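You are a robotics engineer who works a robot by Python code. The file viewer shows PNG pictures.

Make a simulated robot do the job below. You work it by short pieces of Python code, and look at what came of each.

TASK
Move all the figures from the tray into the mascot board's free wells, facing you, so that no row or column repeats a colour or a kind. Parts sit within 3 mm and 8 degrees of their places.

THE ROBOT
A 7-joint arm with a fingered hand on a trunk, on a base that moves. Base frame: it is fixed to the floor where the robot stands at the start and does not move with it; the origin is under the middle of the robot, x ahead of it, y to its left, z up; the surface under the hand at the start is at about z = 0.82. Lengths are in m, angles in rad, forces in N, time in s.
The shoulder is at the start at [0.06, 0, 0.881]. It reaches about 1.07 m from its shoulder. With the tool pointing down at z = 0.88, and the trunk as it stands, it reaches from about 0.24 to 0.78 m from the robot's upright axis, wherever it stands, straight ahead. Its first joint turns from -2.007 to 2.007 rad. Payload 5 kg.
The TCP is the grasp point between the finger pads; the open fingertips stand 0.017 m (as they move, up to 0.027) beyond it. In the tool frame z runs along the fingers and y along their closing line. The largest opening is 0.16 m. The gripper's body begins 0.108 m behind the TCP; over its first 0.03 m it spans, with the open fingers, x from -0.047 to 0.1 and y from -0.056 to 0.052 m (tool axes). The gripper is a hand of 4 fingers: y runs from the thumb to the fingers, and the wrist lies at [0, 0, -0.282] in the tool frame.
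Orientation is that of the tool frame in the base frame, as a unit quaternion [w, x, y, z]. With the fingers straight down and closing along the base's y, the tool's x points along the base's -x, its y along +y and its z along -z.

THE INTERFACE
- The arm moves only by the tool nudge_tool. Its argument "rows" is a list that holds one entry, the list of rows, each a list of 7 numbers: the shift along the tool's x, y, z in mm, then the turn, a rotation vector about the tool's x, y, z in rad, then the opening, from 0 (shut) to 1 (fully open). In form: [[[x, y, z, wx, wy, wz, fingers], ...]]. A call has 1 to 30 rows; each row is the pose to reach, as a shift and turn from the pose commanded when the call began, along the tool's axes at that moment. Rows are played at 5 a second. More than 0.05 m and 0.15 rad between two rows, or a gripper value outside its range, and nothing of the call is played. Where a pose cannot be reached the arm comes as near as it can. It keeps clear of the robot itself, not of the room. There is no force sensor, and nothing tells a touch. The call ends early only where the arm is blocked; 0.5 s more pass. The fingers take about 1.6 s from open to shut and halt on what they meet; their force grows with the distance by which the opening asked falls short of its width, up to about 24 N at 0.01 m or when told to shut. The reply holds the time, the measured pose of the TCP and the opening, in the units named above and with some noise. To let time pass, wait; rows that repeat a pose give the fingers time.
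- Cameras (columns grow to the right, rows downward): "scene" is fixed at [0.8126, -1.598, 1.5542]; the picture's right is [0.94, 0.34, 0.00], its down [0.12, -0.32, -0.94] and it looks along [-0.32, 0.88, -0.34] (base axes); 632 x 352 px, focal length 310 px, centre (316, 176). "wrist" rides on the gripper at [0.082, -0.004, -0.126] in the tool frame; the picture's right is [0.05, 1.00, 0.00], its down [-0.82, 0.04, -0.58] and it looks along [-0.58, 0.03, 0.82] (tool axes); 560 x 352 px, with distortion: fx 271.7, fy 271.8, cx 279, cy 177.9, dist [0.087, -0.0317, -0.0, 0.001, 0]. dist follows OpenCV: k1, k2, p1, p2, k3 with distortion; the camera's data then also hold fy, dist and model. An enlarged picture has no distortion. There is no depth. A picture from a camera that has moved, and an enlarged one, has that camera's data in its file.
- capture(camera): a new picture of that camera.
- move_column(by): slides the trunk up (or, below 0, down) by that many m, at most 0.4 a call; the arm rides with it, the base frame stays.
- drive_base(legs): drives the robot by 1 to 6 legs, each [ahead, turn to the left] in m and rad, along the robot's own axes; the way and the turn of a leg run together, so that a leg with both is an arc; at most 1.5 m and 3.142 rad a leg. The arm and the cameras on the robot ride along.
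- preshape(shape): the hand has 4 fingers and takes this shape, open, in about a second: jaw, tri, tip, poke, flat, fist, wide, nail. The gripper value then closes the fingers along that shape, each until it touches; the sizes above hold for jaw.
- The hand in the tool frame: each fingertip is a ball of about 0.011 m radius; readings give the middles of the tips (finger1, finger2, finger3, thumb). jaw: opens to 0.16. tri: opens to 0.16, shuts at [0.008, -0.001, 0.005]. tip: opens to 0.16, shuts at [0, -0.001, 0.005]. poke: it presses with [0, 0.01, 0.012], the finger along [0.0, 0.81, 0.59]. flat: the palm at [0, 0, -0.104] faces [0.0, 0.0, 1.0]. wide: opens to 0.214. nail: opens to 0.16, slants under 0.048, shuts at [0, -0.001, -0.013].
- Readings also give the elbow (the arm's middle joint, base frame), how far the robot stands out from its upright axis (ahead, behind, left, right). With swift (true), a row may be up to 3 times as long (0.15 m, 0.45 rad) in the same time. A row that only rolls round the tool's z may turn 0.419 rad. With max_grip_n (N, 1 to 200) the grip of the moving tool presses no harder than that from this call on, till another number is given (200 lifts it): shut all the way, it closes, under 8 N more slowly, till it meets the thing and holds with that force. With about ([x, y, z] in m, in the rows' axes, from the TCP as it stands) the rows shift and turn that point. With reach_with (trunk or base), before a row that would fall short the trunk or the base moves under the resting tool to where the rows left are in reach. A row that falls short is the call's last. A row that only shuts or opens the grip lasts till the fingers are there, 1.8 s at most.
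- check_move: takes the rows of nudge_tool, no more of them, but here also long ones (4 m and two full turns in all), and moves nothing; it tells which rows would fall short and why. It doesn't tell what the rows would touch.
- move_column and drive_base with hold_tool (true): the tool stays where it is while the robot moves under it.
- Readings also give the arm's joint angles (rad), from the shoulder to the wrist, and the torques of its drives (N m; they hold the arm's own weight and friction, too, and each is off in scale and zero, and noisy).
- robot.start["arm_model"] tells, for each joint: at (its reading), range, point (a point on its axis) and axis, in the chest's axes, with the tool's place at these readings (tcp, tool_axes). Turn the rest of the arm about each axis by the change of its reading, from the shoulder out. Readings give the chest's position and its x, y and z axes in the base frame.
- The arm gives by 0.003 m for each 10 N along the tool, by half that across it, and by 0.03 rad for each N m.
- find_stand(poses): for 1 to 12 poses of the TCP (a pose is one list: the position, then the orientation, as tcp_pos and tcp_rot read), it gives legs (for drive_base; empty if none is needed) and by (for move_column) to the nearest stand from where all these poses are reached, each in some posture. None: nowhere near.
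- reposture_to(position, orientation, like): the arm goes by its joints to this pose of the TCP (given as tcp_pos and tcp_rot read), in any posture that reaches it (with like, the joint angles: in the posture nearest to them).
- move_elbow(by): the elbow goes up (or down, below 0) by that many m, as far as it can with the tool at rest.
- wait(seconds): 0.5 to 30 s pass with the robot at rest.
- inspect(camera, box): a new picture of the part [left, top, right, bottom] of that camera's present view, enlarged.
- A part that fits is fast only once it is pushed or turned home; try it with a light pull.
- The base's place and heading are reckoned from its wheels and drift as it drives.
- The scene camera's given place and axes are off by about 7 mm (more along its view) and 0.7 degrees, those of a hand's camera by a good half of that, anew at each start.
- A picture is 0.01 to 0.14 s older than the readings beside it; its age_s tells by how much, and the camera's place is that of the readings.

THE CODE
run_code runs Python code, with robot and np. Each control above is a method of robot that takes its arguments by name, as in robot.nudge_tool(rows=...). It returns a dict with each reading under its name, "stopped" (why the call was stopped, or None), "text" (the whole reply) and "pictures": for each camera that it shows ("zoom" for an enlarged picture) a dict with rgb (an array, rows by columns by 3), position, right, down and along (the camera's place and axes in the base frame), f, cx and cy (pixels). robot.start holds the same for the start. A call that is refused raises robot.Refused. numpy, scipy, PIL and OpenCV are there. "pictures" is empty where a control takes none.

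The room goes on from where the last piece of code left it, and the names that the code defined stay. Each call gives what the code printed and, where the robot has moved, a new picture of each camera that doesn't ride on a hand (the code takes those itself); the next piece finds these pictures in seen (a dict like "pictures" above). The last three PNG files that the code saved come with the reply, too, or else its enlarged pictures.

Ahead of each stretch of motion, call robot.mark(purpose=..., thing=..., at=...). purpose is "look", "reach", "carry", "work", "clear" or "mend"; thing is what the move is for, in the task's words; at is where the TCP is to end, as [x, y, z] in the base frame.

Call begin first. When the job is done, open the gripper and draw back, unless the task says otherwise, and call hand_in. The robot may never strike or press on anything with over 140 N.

Request:
begin()

```text
The code runs in /workdir/runs/start0.
time_s: 0.0
tcp_pos: [0.5866, 0.08, 1.1503]
tcp_rot: [0.002, -0.001, 1.0, -0.001]
gripper_width: 0.16
shape: jaw
fingertips: [[0.03, 0.0903, 0.0072], [-0.0001, 0.0902, 0.0076], [-0.0302, 0.0902, 0.0068], [-0.0002, -0.0918, 0.0039]]
joint angles: [-0.117, 0.452, 0.073, 0.628, -1.33, 2.861, -2.7]
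joint torques: [-0.41, -21.66, 1.0, -9.97, -0.07, 0.11, -0.09]
elbow: [0.2648, 0.0278, 1.2116]
trunk travel left (down, up): [-0.49, 0.5]
robot x, y, heading: [0.0016, 0.0015, 0.001]
stands out: [0.651, 0.302, 0.345, 0.345]
chest position: [0.0004, 0.0, 0.8807]
chest axes: [[1.0, 0.0, -0.0001], [0.0, 1.0, -0.0001], [0.0001, 0.0001, 1.0]]
at 0 s; pictures: scene
```

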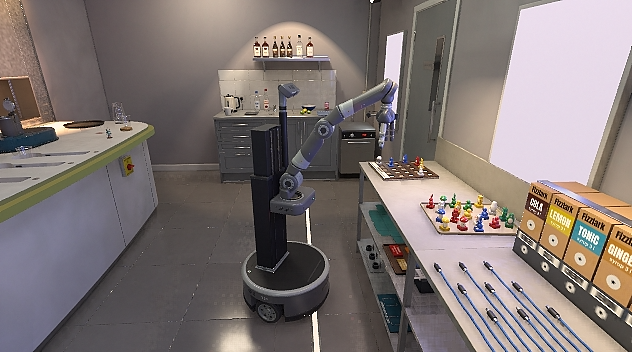

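```python
import numpy as np, cv2
from PIL import Image
print(robot.start.keys())
for k,v in robot.start.items():
    if k not in ('pictures',): print(k, v)
r=robot.capture(camera='wrist')
p=r['pictures']['wrist']; print({k:v for k,v in p.items() if k!='rgb'})
Image.fromarray(p['rgb']).resize((1120,704),Image.LANCZOS).save('w0.png')
W0=p
r=robot.inspect(camera='scene',box=[360,140,460,196]); Image.fromarray(r['pictures']['zoom']['rgb']).save('s1.png'); S1=r['pictures']['zoom']
r=robot.inspect(camera='scene',box=[415,185,520,245]); Image.fromarray(r['pictures']['zoom']['rgb']).save('s2.png'); S2=r['pictures']['zoom']
print({k:v for k,v in S2.items() if k!='rgb'}, S2['rgb'].shape)
```

```text
dict_keys(['stopped', 'text', 'time_s', 'tcp_pos', 'tcp_rot', 'gripper_width', 'shape', 'fingertips', 'joint angles', 'joint torques', 'elbow', 'trunk travel left (down, up)', 'robot x, y, heading', 'stands out', 'chest position', 'chest axes', 'pictures', 'arm_model'])
stopped None
text time_s: 0.0
tcp_pos: [0.5866, 0.08, 1.1503]
tcp_rot: [0.002, -0.001, 1.0, -0.001]
gripper_width: 0.16
shape: jaw
fingertips: [[0.03, 0.0903, 0.0072], [-0.0001, 0.0902, 0.0076], [-0.0302, 0.0902, 0.0068], [-0.0002, -0.0918, 0.0039]]
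joint angles: [-0.117, 0.452, 0.073, 0.628, -1.33, 2.861, -2.7]
joint torques: [-0.41, -21.66, 1.0, -9.97, -0.07, 0.11, -0.09]
elbow: [0.2648, 0.0278, 1.2116]
trunk travel left (down, up): [-0.49, 0.5]
robot x, y, heading: [0.0016, 0.0015, 0.001]
stands out: [0.651, 0.302, 0.345, 0.345]
chest position: [0.0004, 0.0, 0.8807]
chest axes: [[1.0, 0.0, -0.0001], [0.0, 1.0, -0.0001], [0.0001, 0.0001, 1.0]]
time_s 0.0
tcp_pos [0.5866, 0.08, 1.1503]
tcp_rot [0.002, -0.001, 1.0, -0.001]
gripper_width 0.16
shape jaw
fingertips [[0.03, 0.0903, 0.0072], [-0.0001, 0.0902, 0.0076], [-0.0302, 0.0902, 0.0068], [-0.0002, -0.0918, 0.0039]]
joint angles [-0.117, 0.452, 0.073, 0.628, -1.33, 2.861, -2.7]
joint torques [-0.41, -21.66, 1.0, -9.97, -0.07, 0.11, -0.09]
elbow [0.2648, 0.0278, 1.2116]
trunk travel left (down, up) [-0.49, 0.5]
robot x, y, heading [0.0016, 0.0015, 0.001]
stands out [0.651, 0.302, 0.345, 0.345]
chest position [0.0004, 0.0, 0.8807]
chest axes [[1.0, 0.0, -0.0001], [0.0, 1.0, -0.0001], [0.0001, 0.0001, 1.0]]
arm_model {'at': [-0.11694, 0.45134, 0.07243, 0.62884, -1.32994, 2.8599, -2.69968], 'range': [[-1.95477, 1.95477], [-0.31416, 2.70526], [-2.56563, 2.56563], [0.03491, 2.56563], [-2.86234, 2.86234], [-2.86234, 2.86234], [-3.00197, 3.00197]], 'point': [[0.0599, -0.0001, -0.0999], [0.0599, -0.0001, 0.0001], [0.1102, 0.0058, 0.1045], [0.2624, 0.0266, 0.331], [0.3537, 0.0404, 0.4252], [0.5861, 0.0792, 0.5514], [0.5863, 0.0792, 0.4814]], 'axis': [[0.0001, 0.0001, -1.0], [-0.1167, 0.9932, 0.0001], [0.4331, 0.0509, 0.8999], [-0.1812, 0.9829, 0.0316], [0.8696, 0.1451, 0.4719], [0.7838, 0.3706, -0.4983], [0.0019, 0.0008, -1.0]], 'slides': [False, False, False, False, False, False, False], 'tcp': [0.5867, 0.0794, 0.2697], 'tool_axes': [[-1.0, 0.0002, -0.0019], [0.0002, 1.0, 0.0008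], [0.0019, 0.0008, -1.0]]}
{'position': array([0.5051, 0.074 , 1.2765]), 'right': array([-5.280e-02,  9.986e-01, -1.000e-04]), 'down': array([0.8141, 0.0431, 0.5793]), 'along': array([ 0.5785,  0.0305, -0.8151]), 'f': 271.7, 'cx': 279.0, 'cy': 177.9, 'fy': 271.8, 'dist': array([ 0.087 , -0.0317, -0.    ,  0.001 ,  0.    ]), 'model': 'radial', 'age_s': 0.07}
{'position': array([ 0.8126, -1.598 ,  1.5542]), 'right': array([0.9398, 0.3419, 0.    ]), 'down': array([ 0.1167, -0.3208, -0.9399]), 'along': array([-0.3213,  0.8833, -0.3413]), 'f': 1817.7, 'cx': -572.8, 'cy': -52.8, 'age_s': 0.077} (352, 632, 3)
at 0 s; pictures: w0.png, s1.png, s2.png
```

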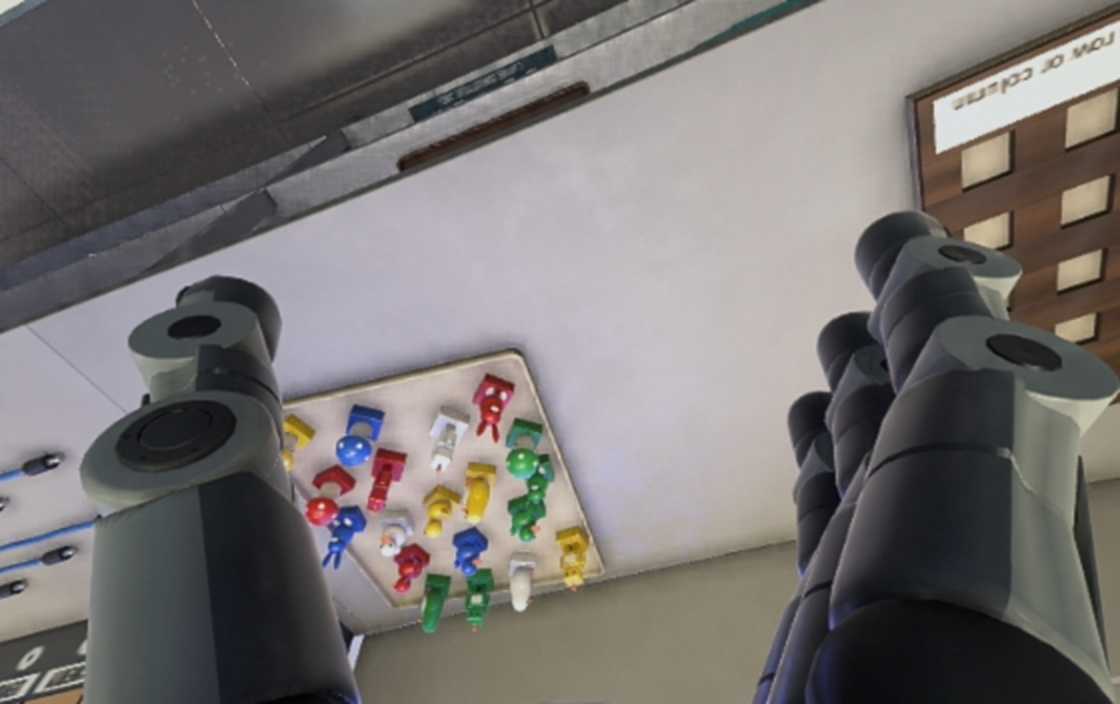

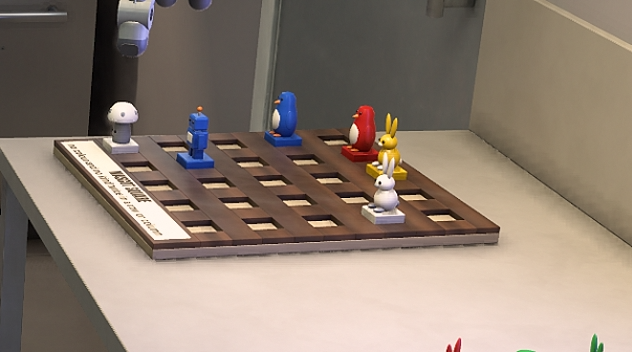

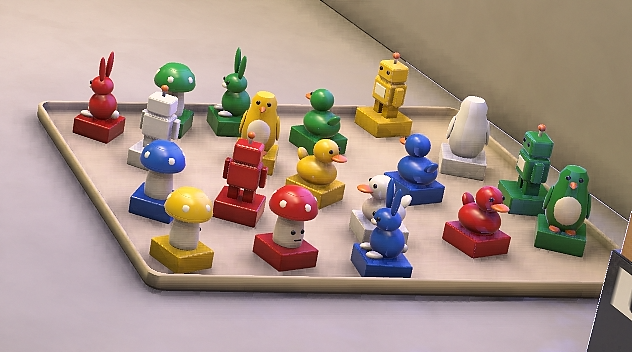

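```python
def zoom(cam,box,name=None,scale=1):
    r=robot.inspect(camera=cam,box=list(box)); p=r['pictures']['zoom']
    if name:
        im=Image.fromarray(p['rgb'])
        if scale!=1: im=im.resize((int(im.width*scale),int(im.height*scale)),Image.LANCZOS)
        im.save(name)
    return p
Z1=zoom('scene',[364,150,446,190],'a.png',2)
Z2=zoom('scene',[418,188,518,240],'b.png',2)
Z3=zoom('wrist',[130,165,320,325],'c.png',2)
for z in (Z1,Z2,Z3): print({k:v for k,v in z.items() if k!='rgb'}, z['rgb'].shape)
```

```text
{'position': array([ 0.8126, -1.598 ,  1.5542]), 'right': array([0.9398, 0.3419, 0.    ]), 'down': array([ 0.1167, -0.3208, -0.9399]), 'along': array([-0.3213,  0.8833, -0.3413]), 'f': 2388.0, 'cx': -370.0, 'cy': 222.2, 'age_s': 0.077} (352, 632, 3)
{'position': array([ 0.8126, -1.598 ,  1.5542]), 'right': array([0.9398, 0.3419, 0.    ]), 'down': array([ 0.1167, -0.3208, -0.9399]), 'along': array([-0.3213,  0.8833, -0.3413]), 'f': 1958.1, 'cx': -644.6, 'cy': -64.2, 'age_s': 0.077} (352, 632, 3)
{'position': array([0.5051, 0.074 , 1.2765]), 'right': array([-5.280e-02,  9.986e-01, -1.000e-04]), 'down': array([0.8141, 0.0431, 0.5793]), 'along': array([ 0.5785,  0.0305, -0.8151]), 'f': 607.7, 'cx': 397.3, 'cy': 28.6, 'age_s': 0.07} (350, 560, 3)
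at 0 s; pictures: a.png, b.png, c.png
```

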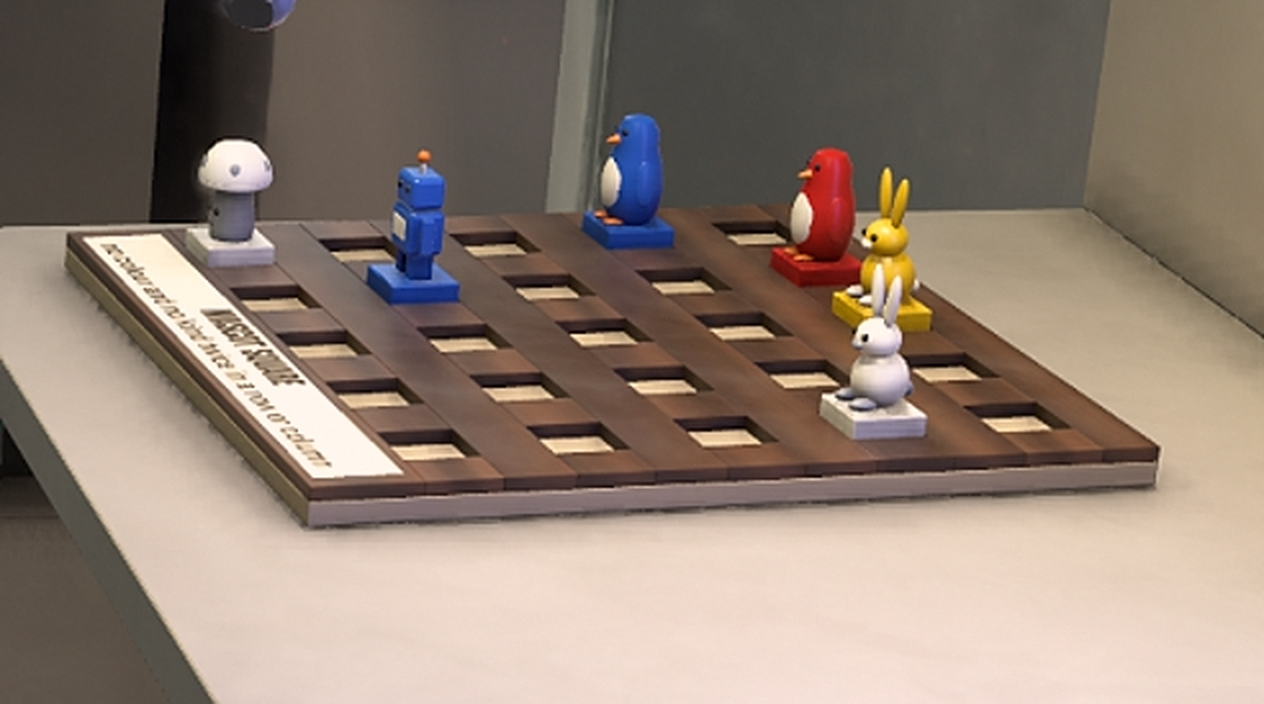

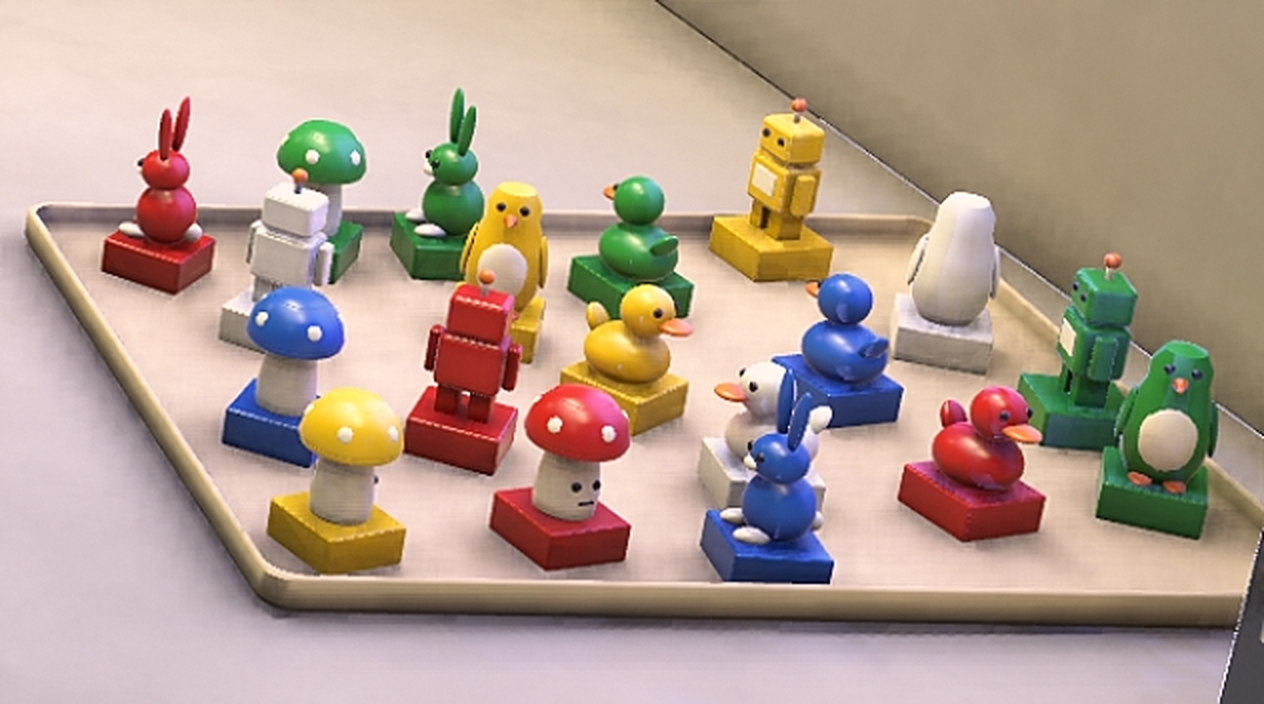

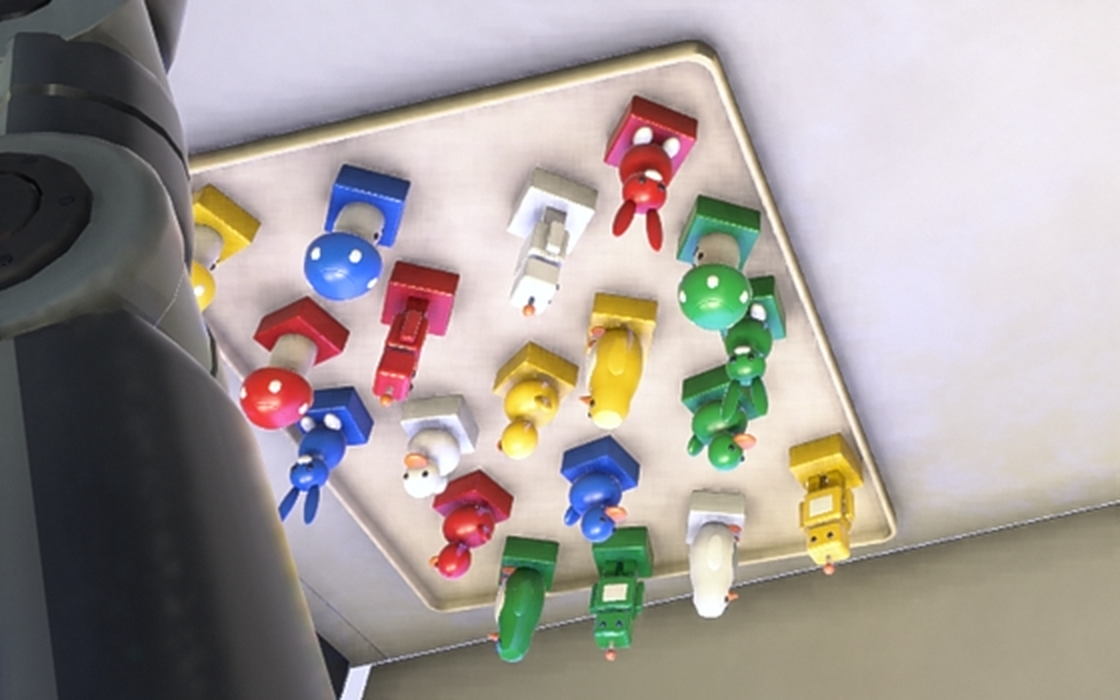

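```python
import itertools
from scipy.spatial.transform import Rotation as Rot
from scipy.optimize import least_squares
def ray(p,u,v):
    if 'dist' in p and p.get('dist') is not None:
        K=np.array([[p['f'],0,p['cx']],[0,p.get('fy',p['f']),p['cy']],[0,0,1]])
        x,y=cv2.undistortPoints(np.array([[[u,v]]],float),K,np.array(p['dist'],float))[0,0]
    else:
        x=(u-p['cx'])/p['f']; y=(v-p['cy'])/p['f']
    d=p['right']*x+p['down']*y+p['along']
    return np.array(p['position']),d/np.linalg.norm(d)
def onz(p,u,v,z):
    o,d=ray(p,u,v); return o+d*(z-o[2])/d[2]
def tri(rays):
    A=np.zeros((3,3));b=np.zeros(3)
    for o,d in rays:
        M=np.eye(3)-np.outer(d,d);A+=M;b+=M@o
    X=np.linalg.solve(A,b)
    return X,[np.linalg.norm(np.cross(X-o,d)) for o,d in rays]
np.set_printoptions(precision=4,suppress=True,linewidth=160)
for n,a,b in [('yrobot',(799,105),(828,569)),('grobot',(1113,261),(611,655)),('rrobot',(487,277),(386,399)),('wrobot',(299,176),(529,310))]:
    print(n,tri([ray(Z2,a[0]/2,a[1]/2),ray(Z3,b[0]/2,b[1]/2)]))
print('tray corner',tri([ray(Z2,35/2,207/2),ray(Z3,707/2,45/2)]))
for uv in [(67,233),(309,488),(1159,448),(800,203)]: print('board',onz(Z1,uv[0]/2,uv[1]/2,0.838))
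for uv in [(426,443),(1014,415),(355,250),(755,232)]: print('well',onz(Z1,uv[0]/2,uv[1]/2,0.838))
for uv in [(35,207),(270,580),(925,218)]: print('tray',onz(Z2,uv[0]/2,uv[1]/2,0.83))
# puzzle
given={(0,0):('white','mushroom'),(3,0):('blue','penguin'),(1,1):('blue','robot'),(4,1):('red','penguin'),(4,2):('yellow','rabbit'),(3,4):('white','rabbit')}
cols=['white','blue','red','yellow','green'];kinds=['mushroom','robot','penguin','rabbit','duck']
sols=[]
def solve(g):
    used=set(g.values()); best=None
    for r in range(5):
        for c in range(5):
            if (r,c) in g: continue
            o=[v for (rr,cc),v in g.items() if rr==r or cc==c]
            cand=[(a,b) for a in cols for b in kinds if (a,b) not in used and all(a!=x and b!=y for x,y in o)]
            if best is None or len(cand)<len(best[1]): best=((r,c),cand)
    if best is None: sols.append(dict(g));return
    for v in best[1]:
        g[best[0]]=v;solve(g);del g[best[0]]
solve(dict(given));print(len(sols))
for s in sols:
    for r in range(4,-1,-1): print(r,['%s %s'%s[(r,c)] for c in range(5)])
    print()
```

```text
yrobot (array([1.1191, 0.1252, 0.8979]), [np.float64(0.002275529805385257), np.float64(0.0022755298053855353)])
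grobot (array([1.2146, 0.0031, 0.8969]), [np.float64(0.001377935931457409), np.float64(0.0013779359314574052)])
rrobot (array([ 0.9865, -0.0963,  0.8978]), [np.float64(0.0014278185273862904), np.float64(0.00142781852738643)])
wrobot (array([ 0.9204, -0.0232,  0.8985]), [np.float64(0.0014843263002226482), np.float64(0.0014843263002224767)])
tray corner (array([0.8198, 0.0524, 0.8345]), [np.float64(0.0047207119926191326), np.float64(0.004720711992619294)])
board [0.4119 0.6849 0.838 ]
board [0.5796 0.3578 0.838 ]
board [0.9225 0.5359 0.838 ]
board [0.7537 0.8636 0.838 ]
well [0.6196 0.4326 0.838 ]
well [0.862  0.5598 0.838 ]
well [0.5513 0.7057 0.838 ]
well [0.7353 0.8043 0.838 ]
tray [0.8237 0.0699 0.83  ]
tray [ 0.9174 -0.2363  0.83  ]
tray [1.1886 0.1906 0.83  ]
1
4 ['green duck', 'red penguin', 'yellow rabbit', 'white robot', 'blue mushroom']
3 ['blue penguin', 'yellow mushroom', 'green robot', 'red duck', 'white rabbit']
2 ['yellow robot', 'white duck', 'red mushroom', 'blue rabbit', 'green penguin']
1 ['red rabbit', 'blue robot', 'white penguin', 'green mushroom', 'yellow duck']
0 ['white mushroom', 'green rabbit', 'blue duck', 'yellow penguin', 'red robot']
at 0 s; pictures: none, as the robot has not moved
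```

```python
SC=robot.capture(camera='scene')['pictures']['scene']
for uv in [(0,333),(200,250),(400,172),(600,93),(820,0)]: print('edge w',onz(W0,uv[0]/2,uv[1]/2,0.82))
for uv in [(360,163),(385,202),(415,250),(440,292),(475,350)]: print('edge s',onz(SC,*uv,0.82))
for uv in [(360,633),(795,541)]: print('back w',onz(W0,uv[0]/2,uv[1]/2,0.82))
H1=zoom('scene',[350,75,430,160],'a.png',2)
H2=zoom('scene',[230,170,480,350],'b.png',2)
H3=zoom('wrist',[430,0,560,190],'c.png',2)
```

```text
edge w [ 0.8306 -0.4416  0.82  ]
edge w [ 0.7316 -0.2303  0.82  ]
edge w [ 0.6511 -0.0483  0.82  ]
edge w [0.5839 0.1098 0.82  ]
edge w [0.5217 0.254  0.82  ]
edge s [0.3439 0.7013 0.82  ]
edge s [0.634  0.0314 0.82  ]
edge s [ 0.8216 -0.4095  0.82  ]
edge s [ 0.917  -0.6448  0.82  ]
edge s [ 1.004  -0.8559  0.82  ]
back w [ 1.3717 -0.1879  0.82  ]
back w [1.1117 0.4188 0.82  ]
at 0 s; pictures: a.png, b.png, c.png
```

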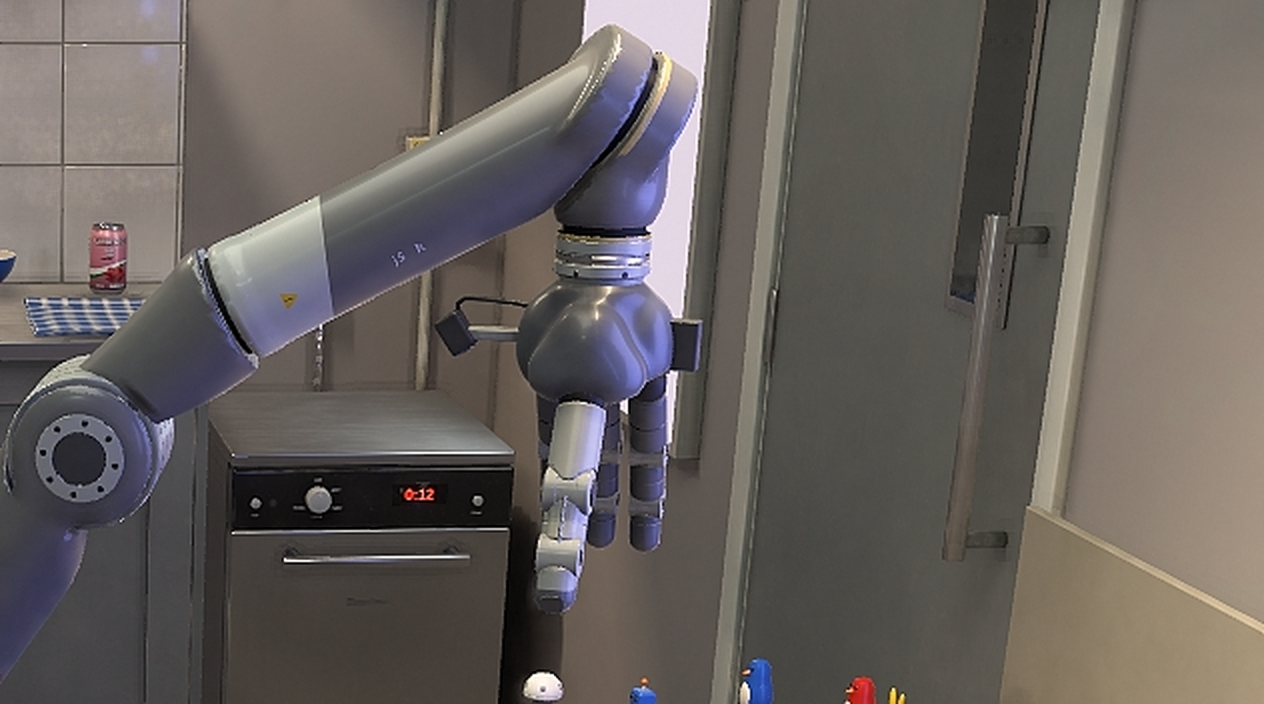

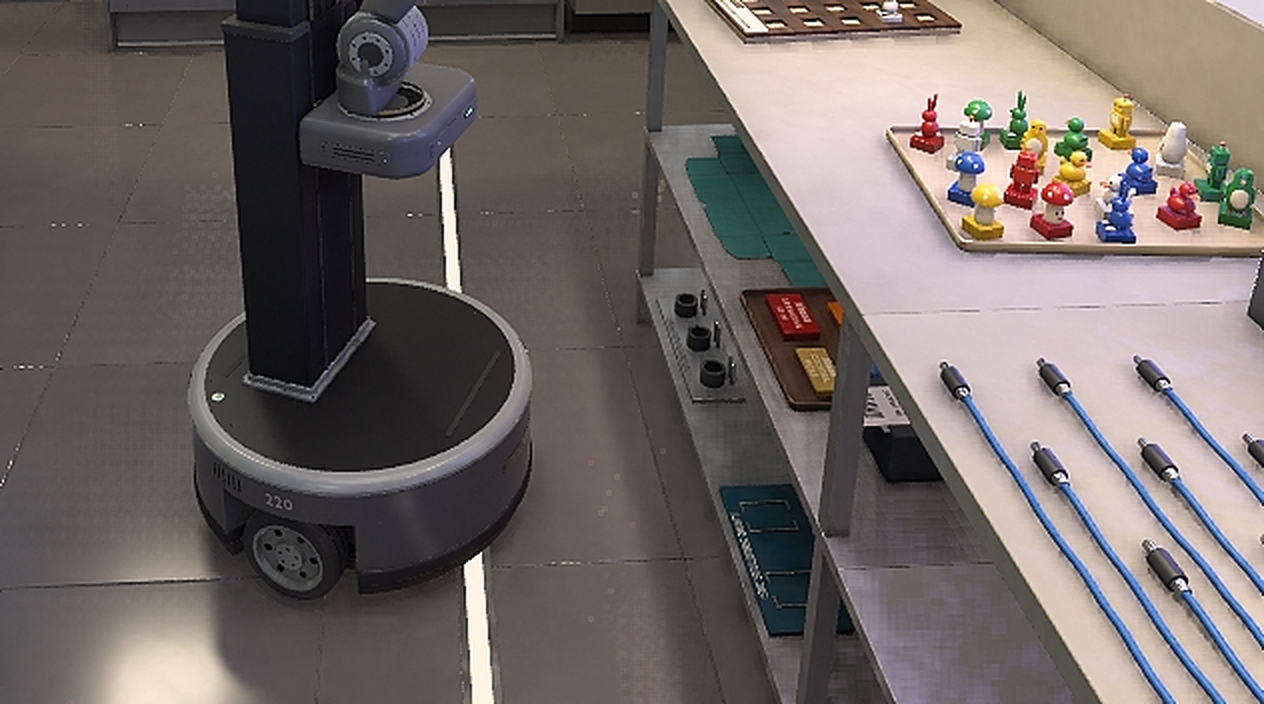

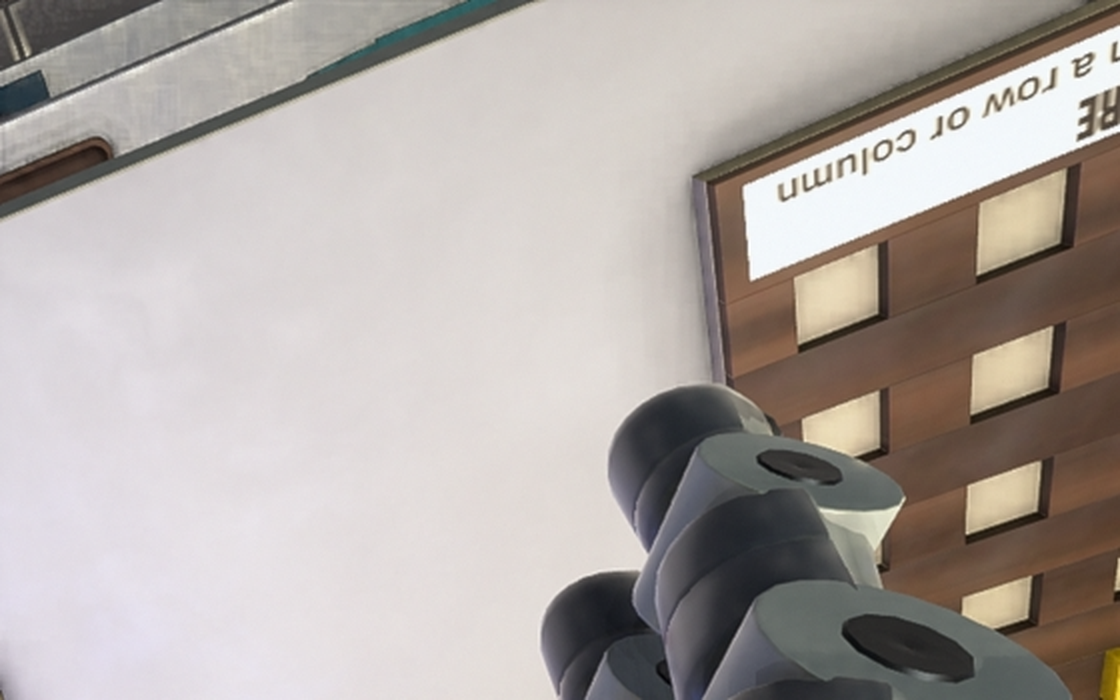

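```python
import pickle
def mosaic(cam,box,mag=6.0,tile=None):
    W,H=(560,352) if cam=='wrist' else (632,352)
    tw,th=W/mag,H/mag
    l,t,r,b=box
    nx=max(1,int(np.ceil((r-l-tw*0.12)/(tw*0.88)))); ny=max(1,int(np.ceil((b-t-th*0.15)/(th*0.85))))
    xs=np.linspace(l,r-tw,nx) if nx>1 else [(l+r-tw)/2]; ys=np.linspace(t,b-th,ny) if ny>1 else [(t+b-th)/2]
    tiles=[]
    for y in ys:
        for x in xs:
            x0=min(max(x,0),W-tw); y0=min(max(y,0),H-th)
            tiles.append(robot.inspect(camera=cam,box=[int(round(x0)),int(round(y0)),min(W,int(round(x0+tw))),min(H,int(round(y0+th)))])['pictures']['zoom'])
    f=(271.7 if cam=='wrist' else 310.)*mag
    x0=min((0-p['cx'])/p['f'] for p in tiles); x1=max((p['rgb'].shape[1]-p['cx'])/p['f'] for p in tiles)
    y0=min((0-p['cy'])/p['f'] for p in tiles); y1=max((p['rgb'].shape[0]-p['cy'])/p['f'] for p in tiles)
    cx=-x0*f; cy=-y0*f; w=int((x1-x0)*f); h=int((y1-y0)*f)
    acc=np.zeros((h,w,3),np.float32); ws=np.zeros((h,w),np.float32)
    for p in tiles:
        s=f/p['f']; M=np.array([[s,0,cx-s*p['cx']+0.5*(s-1)],[0,s,cy-s*p['cy']+0.5*(s-1)]])
        hh,ww=p['rgb'].shape[:2]
        wx=np.minimum(np.arange(ww),np.arange(ww)[::-1]); wy=np.minimum(np.arange(hh),np.arange(hh)[::-1])
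        wt=(np.minimum(np.minimum(wx[None,:],wy[:,None]),25)).astype(np.float32)**2+1e-3
        im=cv2.warpAffine(p['rgb'].astype(np.float32),M,(w,h),flags=cv2.INTER_CUBIC,borderMode=cv2.BORDER_REPLICATE); wv=cv2.warpAffine(wt,M,(w,h))
        acc+=im*wv[...,None]; ws+=wv
    out={k:np.mean([p[k] for p in tiles],axis=0) for k in ('position','right','down','along')}
    out.update(rgb=np.clip(acc/np.maximum(ws,1e-6)[...,None],0,255).astype(np.uint8),f=f,cx=cx,cy=cy,n=len(tiles))
    out['spread']=np.std([p['position'] for p in tiles],axis=0)
    return out
def save(a,name,s=1):
    im=Image.fromarray(a['rgb'] if isinstance(a,dict) else a)
    if s!=1: im=im.resize((int(im.width*s),int(im.height*s)),Image.LANCZOS)
    im.save(name)
import time
t0=time.time()
MW0=mosaic('wrist',[130,170,310,322]); print(MW0['rgb'].shape,MW0['n'],MW0['spread'],time.time()-t0)
MS0=mosaic('scene',[416,186,521,244]); print(MS0['rgb'].shape,MS0['n'])
MB0=mosaic('scene',[355,140,460,198])
save(MW0,'a.png',1.2); save(MS0,'b.png',2.5)
print(robot.capture(camera='wrist')['text'])
```

```text
(895, 1076, 3) 9 [0. 0. 0.] 3.845576763153076
(351, 630, 3) 1
taken
at 0 s; pictures: a.png, b.png
```

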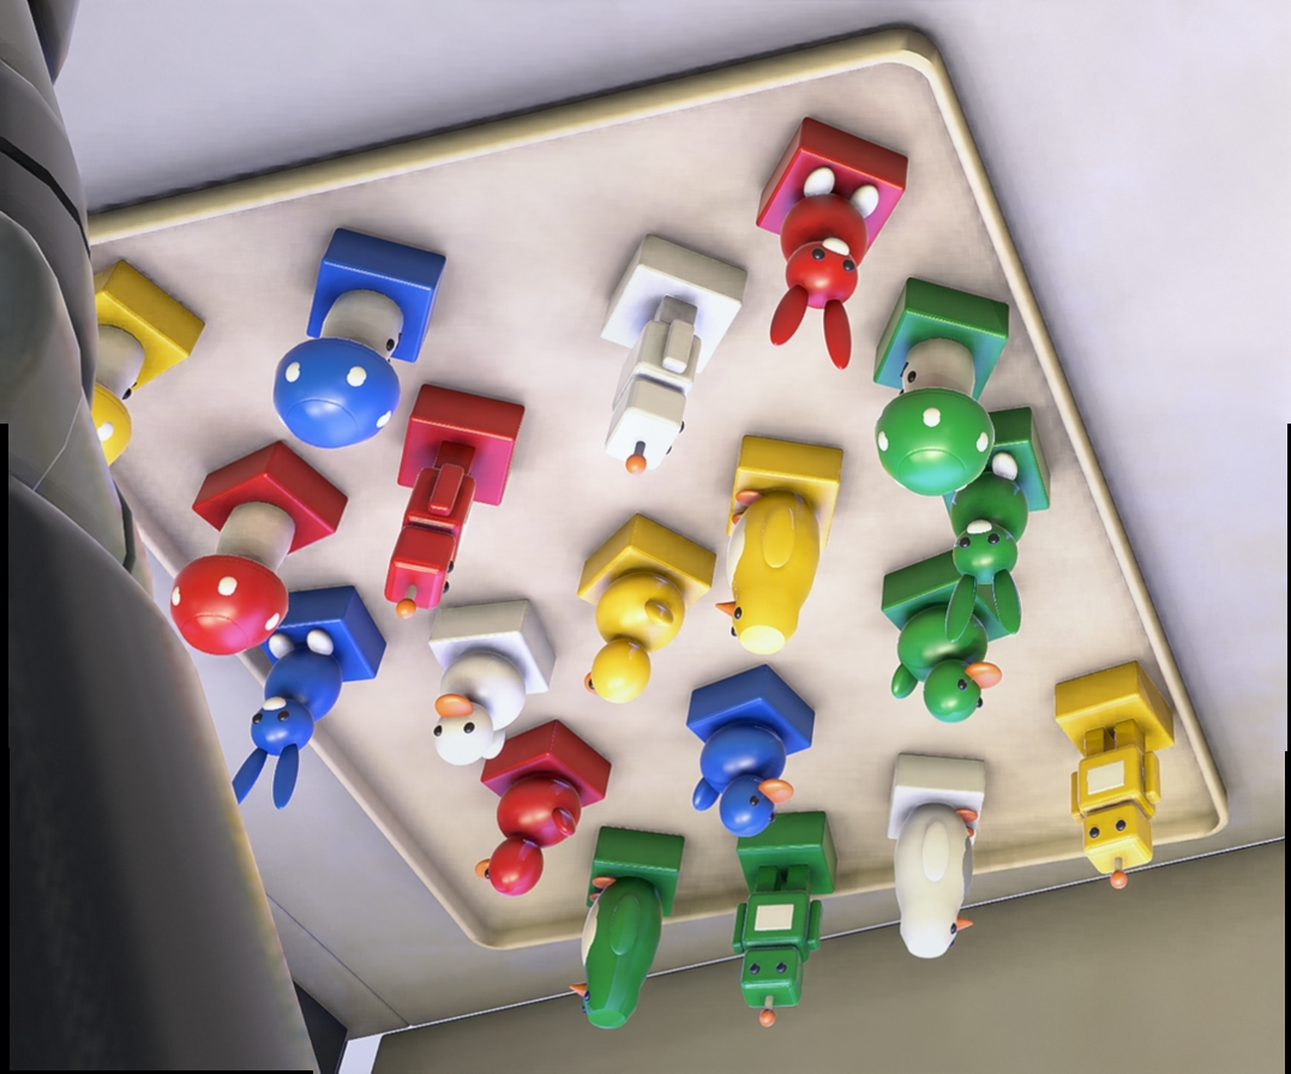

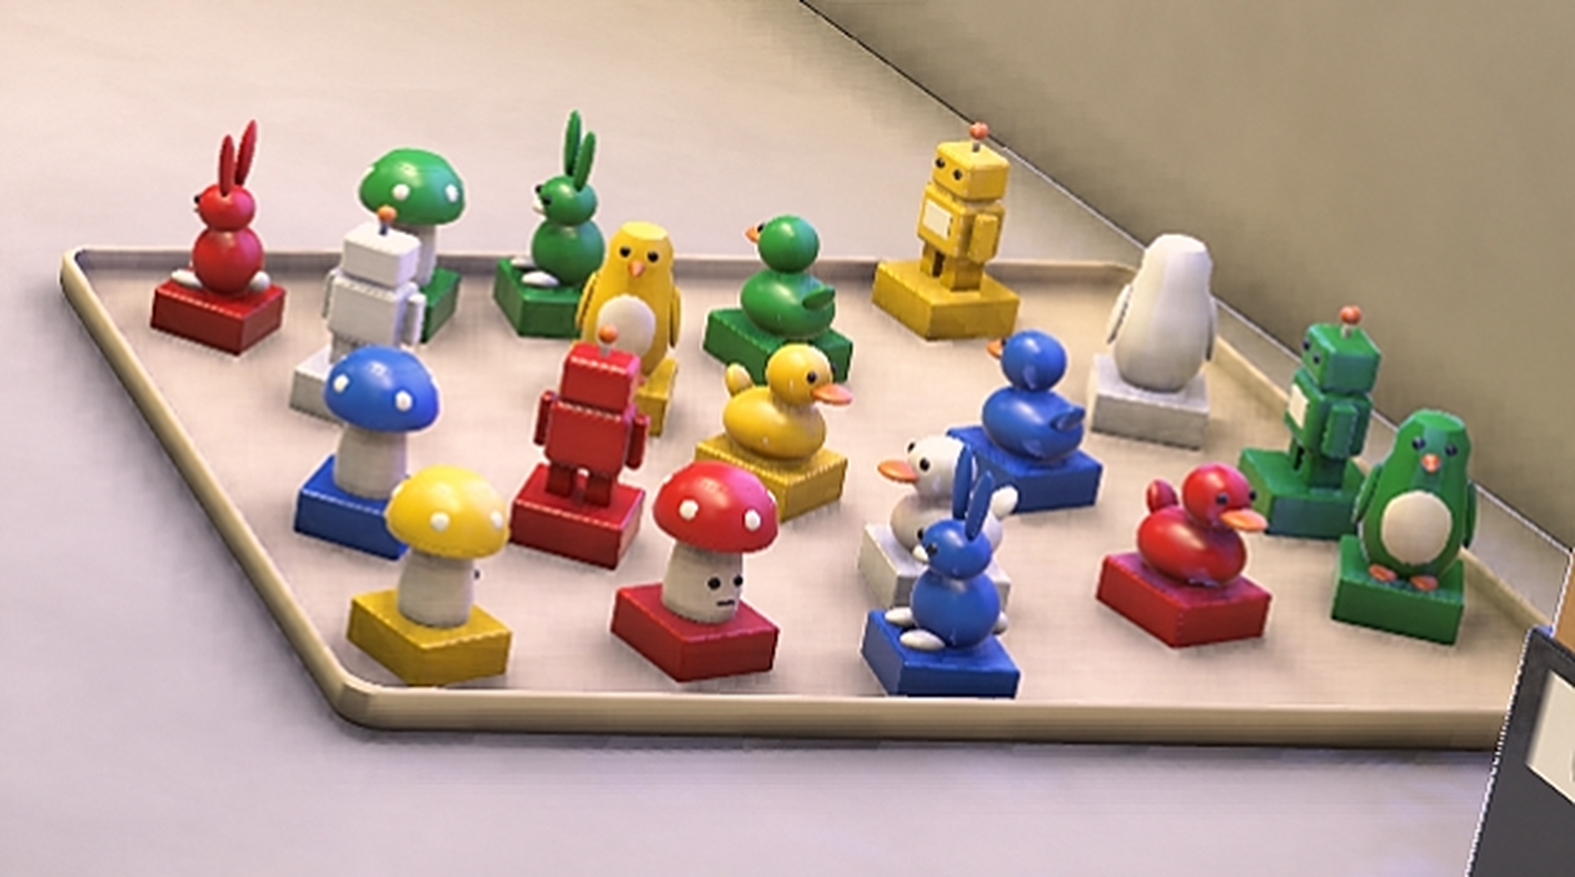

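```python
def proj(p,X):
    X=np.atleast_2d(X)-p['position']
    Rm=np.array([p['right'],p['down'],p['along']]); c=X@Rm.T
    return np.c_[p['f']*c[:,0]/c[:,2]+p['cx'],p['f']*c[:,1]/c[:,2]+p['cy']]
# top-face corner pairs (a,b) adjacent, the face lies to the picture's bottom side; approx facing (deg)
clk={'red rabbit':([(803,150),(906,190)],160),'green mushroom':([(906,312),(1008,335)],-105),'white robot':([(640,268),(742,306)],70),
'blue mushroom':([(323,263),(437,290)],72),'red robot':([(412,421),(517,441)],75),'yellow penguin':([(736,472),(838,483)],-95),
'yellow duck':([(630,548),(711,590)],-40),'red mushroom':([(265,476),(335,533)],-50),'blue rabbit':([(345,621),(375,680)],-160),
'white duck':([(430,644),(519,634)],-165),'red duck':([(548,754),(604,797)],-50),'blue duck':([(686,724),(762,698)],130),
'green duck':([(882,603),(951,580)],125),'green rabbit':([(1028,440),(1048,508)],-165),'yellow robot':([(1056,714),(1139,693)],-155),
'white penguin':([(895,787),(984,792)],88),'green robot':([(738,851),(822,844)],-170),'green penguin':([(592,862),(678,868)],-95)}
F0={}
for n,(pts,fa) in clk.items():
    a,b=[onz(MW0,u/1.2,v/1.2,0.838) for u,v in pts]
    e=(b-a)[:2];L=np.linalg.norm(e);e/=L
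    nn=np.array([e[1],-e[0]])
    c=(a+b)[:2]/2+nn*0.018
    th=np.degrees(np.arctan2(e[1],e[0])); th=th+90*np.round((fa-th)/90)
    F0[n]=np.array([c[0],c[1],np.radians(th)]); print(n,c,round(L*1000,1),round(th,1))
a,b,c=[onz(MS0,u/2.5,v/2.5,0.838) for u,v in [(351,598),(424,652),(512,634)]]
print(a,b,c)
for n,a,b in [('rr top',(803,150),(152,290)),('rr top2',(757,222),(240,318)),('yr',(1056,714),(929,306)),('yr bottom',(1056,682),(929,340)),('wp',(895,787),(1092,395)),('wp b',(898,754),(1090,432)),('gp',(592,862),(1334,594)),('gp b',(599,827),(1331,622))]:
    print(n,tri([ray(MW0,a[0]/1.2,a[1]/1.2),ray(MS0,b[0]/2.5,b[1]/2.5)]))
```

```text
red rabbit [0.8758 0.0253] 32.2 155.9
green mushroom [0.9351 0.0589] 32.2 -104.2
white robot [ 0.9233 -0.0243] 32.7 65.2
blue mushroom [ 0.925  -0.1142] 33.7 74.4
red robot [ 0.99   -0.0963] 33.1 77.2
yellow penguin [1.0064 0.0077] 33.1 -96.0
yellow duck [ 1.0498 -0.042 ] 32.8 -37.7
red mushroom [ 1.0202 -0.1653] 32.2 -55.5
blue rabbit [ 1.0878 -0.1603] 32.6 -170.3
white duck [ 1.0936 -0.0978] 32.5 -167.3
red duck [ 1.1644 -0.0881] 31.6 -54.4
blue duck [ 1.1276 -0.0076] 32.6 120.6
green duck [1.0584 0.0608] 26.9 119.4
green rabbit [0.9871 0.0734] 32.5 -165.9
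yellow robot [1.1169 0.1252] 32.1 -154.8
white penguin [1.1733 0.061 ] 33.4 87.6
green robot [1.2137 0.0043] 33.1 -168.9
green penguin [ 1.2287 -0.0571] 33.2 -94.0
[ 0.9169 -0.188   0.838 ] [ 0.9376 -0.2163  0.838 ] [ 0.9634 -0.1952  0.838 ]
rr top (array([0.8512, 0.0186, 0.8413]), [np.float64(0.0008479853739462345), np.float64(0.0008479853739464982)])
rr top2 (array([0.8803, 0.0046, 0.8407]), [np.float64(0.001800898135202218), np.float64(0.0018008981352022726)])
yr (array([1.1106, 0.1035, 0.8381]), [np.float64(0.0019696128458778508), np.float64(0.0019696128458779215)])
yr bottom (array([1.1122, 0.1038, 0.8242]), [np.float64(0.0028945611704269325), np.float64(0.0028945611704269065)])
wp (array([1.155 , 0.0453, 0.8388]), [np.float64(0.0009421651361822493), np.float64(0.0009421651361819806)])
wp b (array([1.1565, 0.0455, 0.8244]), [np.float64(0.001590720028525347), np.float64(0.0015907200285254256)])
gp (array([ 1.2094, -0.073 ,  0.8363]), [np.float64(0.001654512603183306), np.float64(0.0016545126031835063)])
gp b (array([ 1.2093, -0.0723,  0.824 ]), [np.float64(0.0007533324361287233), np.float64(0.0007533324361286648)])
at 0 s; pictures: none, as the robot has not moved
```

```python
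F0['yellow mushroom']=np.array([0.940,-0.1915,np.radians(39)])
robot.mark(purpose='reach',thing='figures in the tray',at=[0.876,0.025,0.95])
r=robot.preshape(shape='tip'); print(r['text'])
H1=zoom('scene',[355,85,425,160],'a.png',2)
p=robot.capture(camera='wrist')['pictures']['wrist']; save(p,'b.png',2)
```

```text
time_s: 0.9
tcp_pos: [0.5866, 0.08, 1.1503]
tcp_rot: [0.002, -0.001, 1.0, 0.0]
gripper_width: 0.16
shape: tip
fingertips: [[0.0301, 0.1181, -0.009], [-0.0001, 0.0902, 0.0076], [-0.03, 0.1172, -0.0088], [-0.0006, -0.0929, 0.0039]]
joint angles: [-0.117, 0.452, 0.073, 0.628, -1.33, 2.861, -2.7]
joint torques: [-0.56, -21.71, 0.91, -9.89, -0.08, 0.07, -0.06]
elbow: [0.2648, 0.0278, 1.2116]
trunk travel left (down, up): [-0.49, 0.5]
robot x, y, heading: [0.0016, 0.0015, 0.001]
stands out: [0.651, 0.302, 0.345, 0.345]
chest position: [0.0004, 0.0, 0.8807]
chest axes: [[1.0, 0.0, -0.0001], [0.0, 1.0, -0.0001], [0.0001, 0.0001, 1.0]]
at 1 s; pictures: scene, a.png, b.png
```

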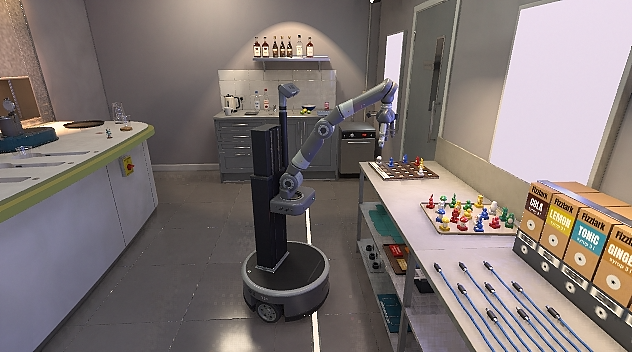

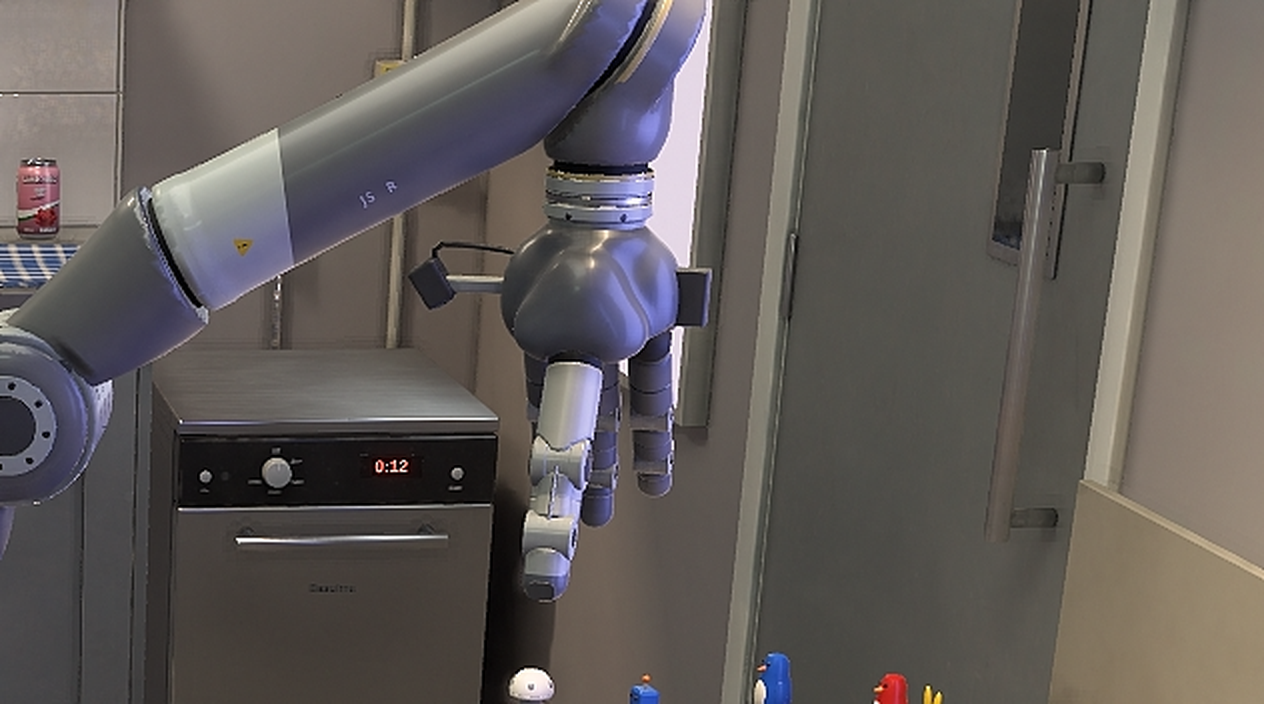

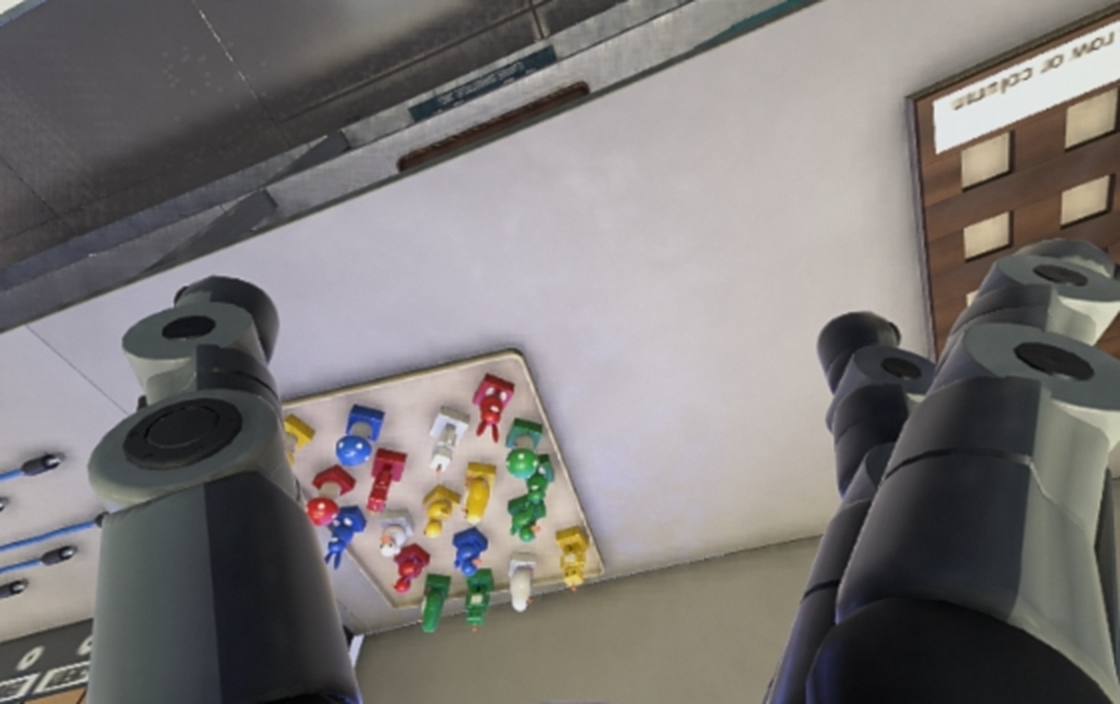

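```python
MBa=mosaic('scene',[235,235,345,325],mag=4)
def circ(r,z,c=(0,0)):
    a=np.linspace(0,2*np.pi,120); return np.c_[c[0]+r*np.cos(a),c[1]+r*np.sin(a),np.full(120,z)]
def drawpoly(im,p,X,col,s=1,closed=False,th=1):
    uv=(proj(p,X)*s+0.5*(s-1)); cv2.polylines(im,[np.round(uv*16).astype(np.int32)],closed,col,th,cv2.LINE_AA,4)
def big(p,s): return cv2.resize(p['rgb'],None,fx=s,fy=s,interpolation=cv2.INTER_CUBIC)
im=big(MBa,2)
drawpoly(im,MBa,circ(0.302,0.03),(255,0,0),2);drawpoly(im,MBa,circ(0.345,0.03),(0,255,0),2);drawpoly(im,MBa,circ(0.302,0.28),(255,255,0),2)
save(im,'a.png')
MSh=mosaic('scene',[340,160,460,352],mag=3)
im=big(MSh,1.5)
nb=np.array([0.919,0.394,0]);tb=np.array([-0.394,0.919,0])
for z,col in [(0.82,(255,0,0)),(0.0,(0,255,0))]:
    drawpoly(im,MSh,np.array([nb*0.595+tb*t+[0,0,z] for t in np.linspace(-0.9,0.6,16)]),col,1.5)
save(im,'b.png')
```

```text
at 1 s; pictures: a.png, b.png
```

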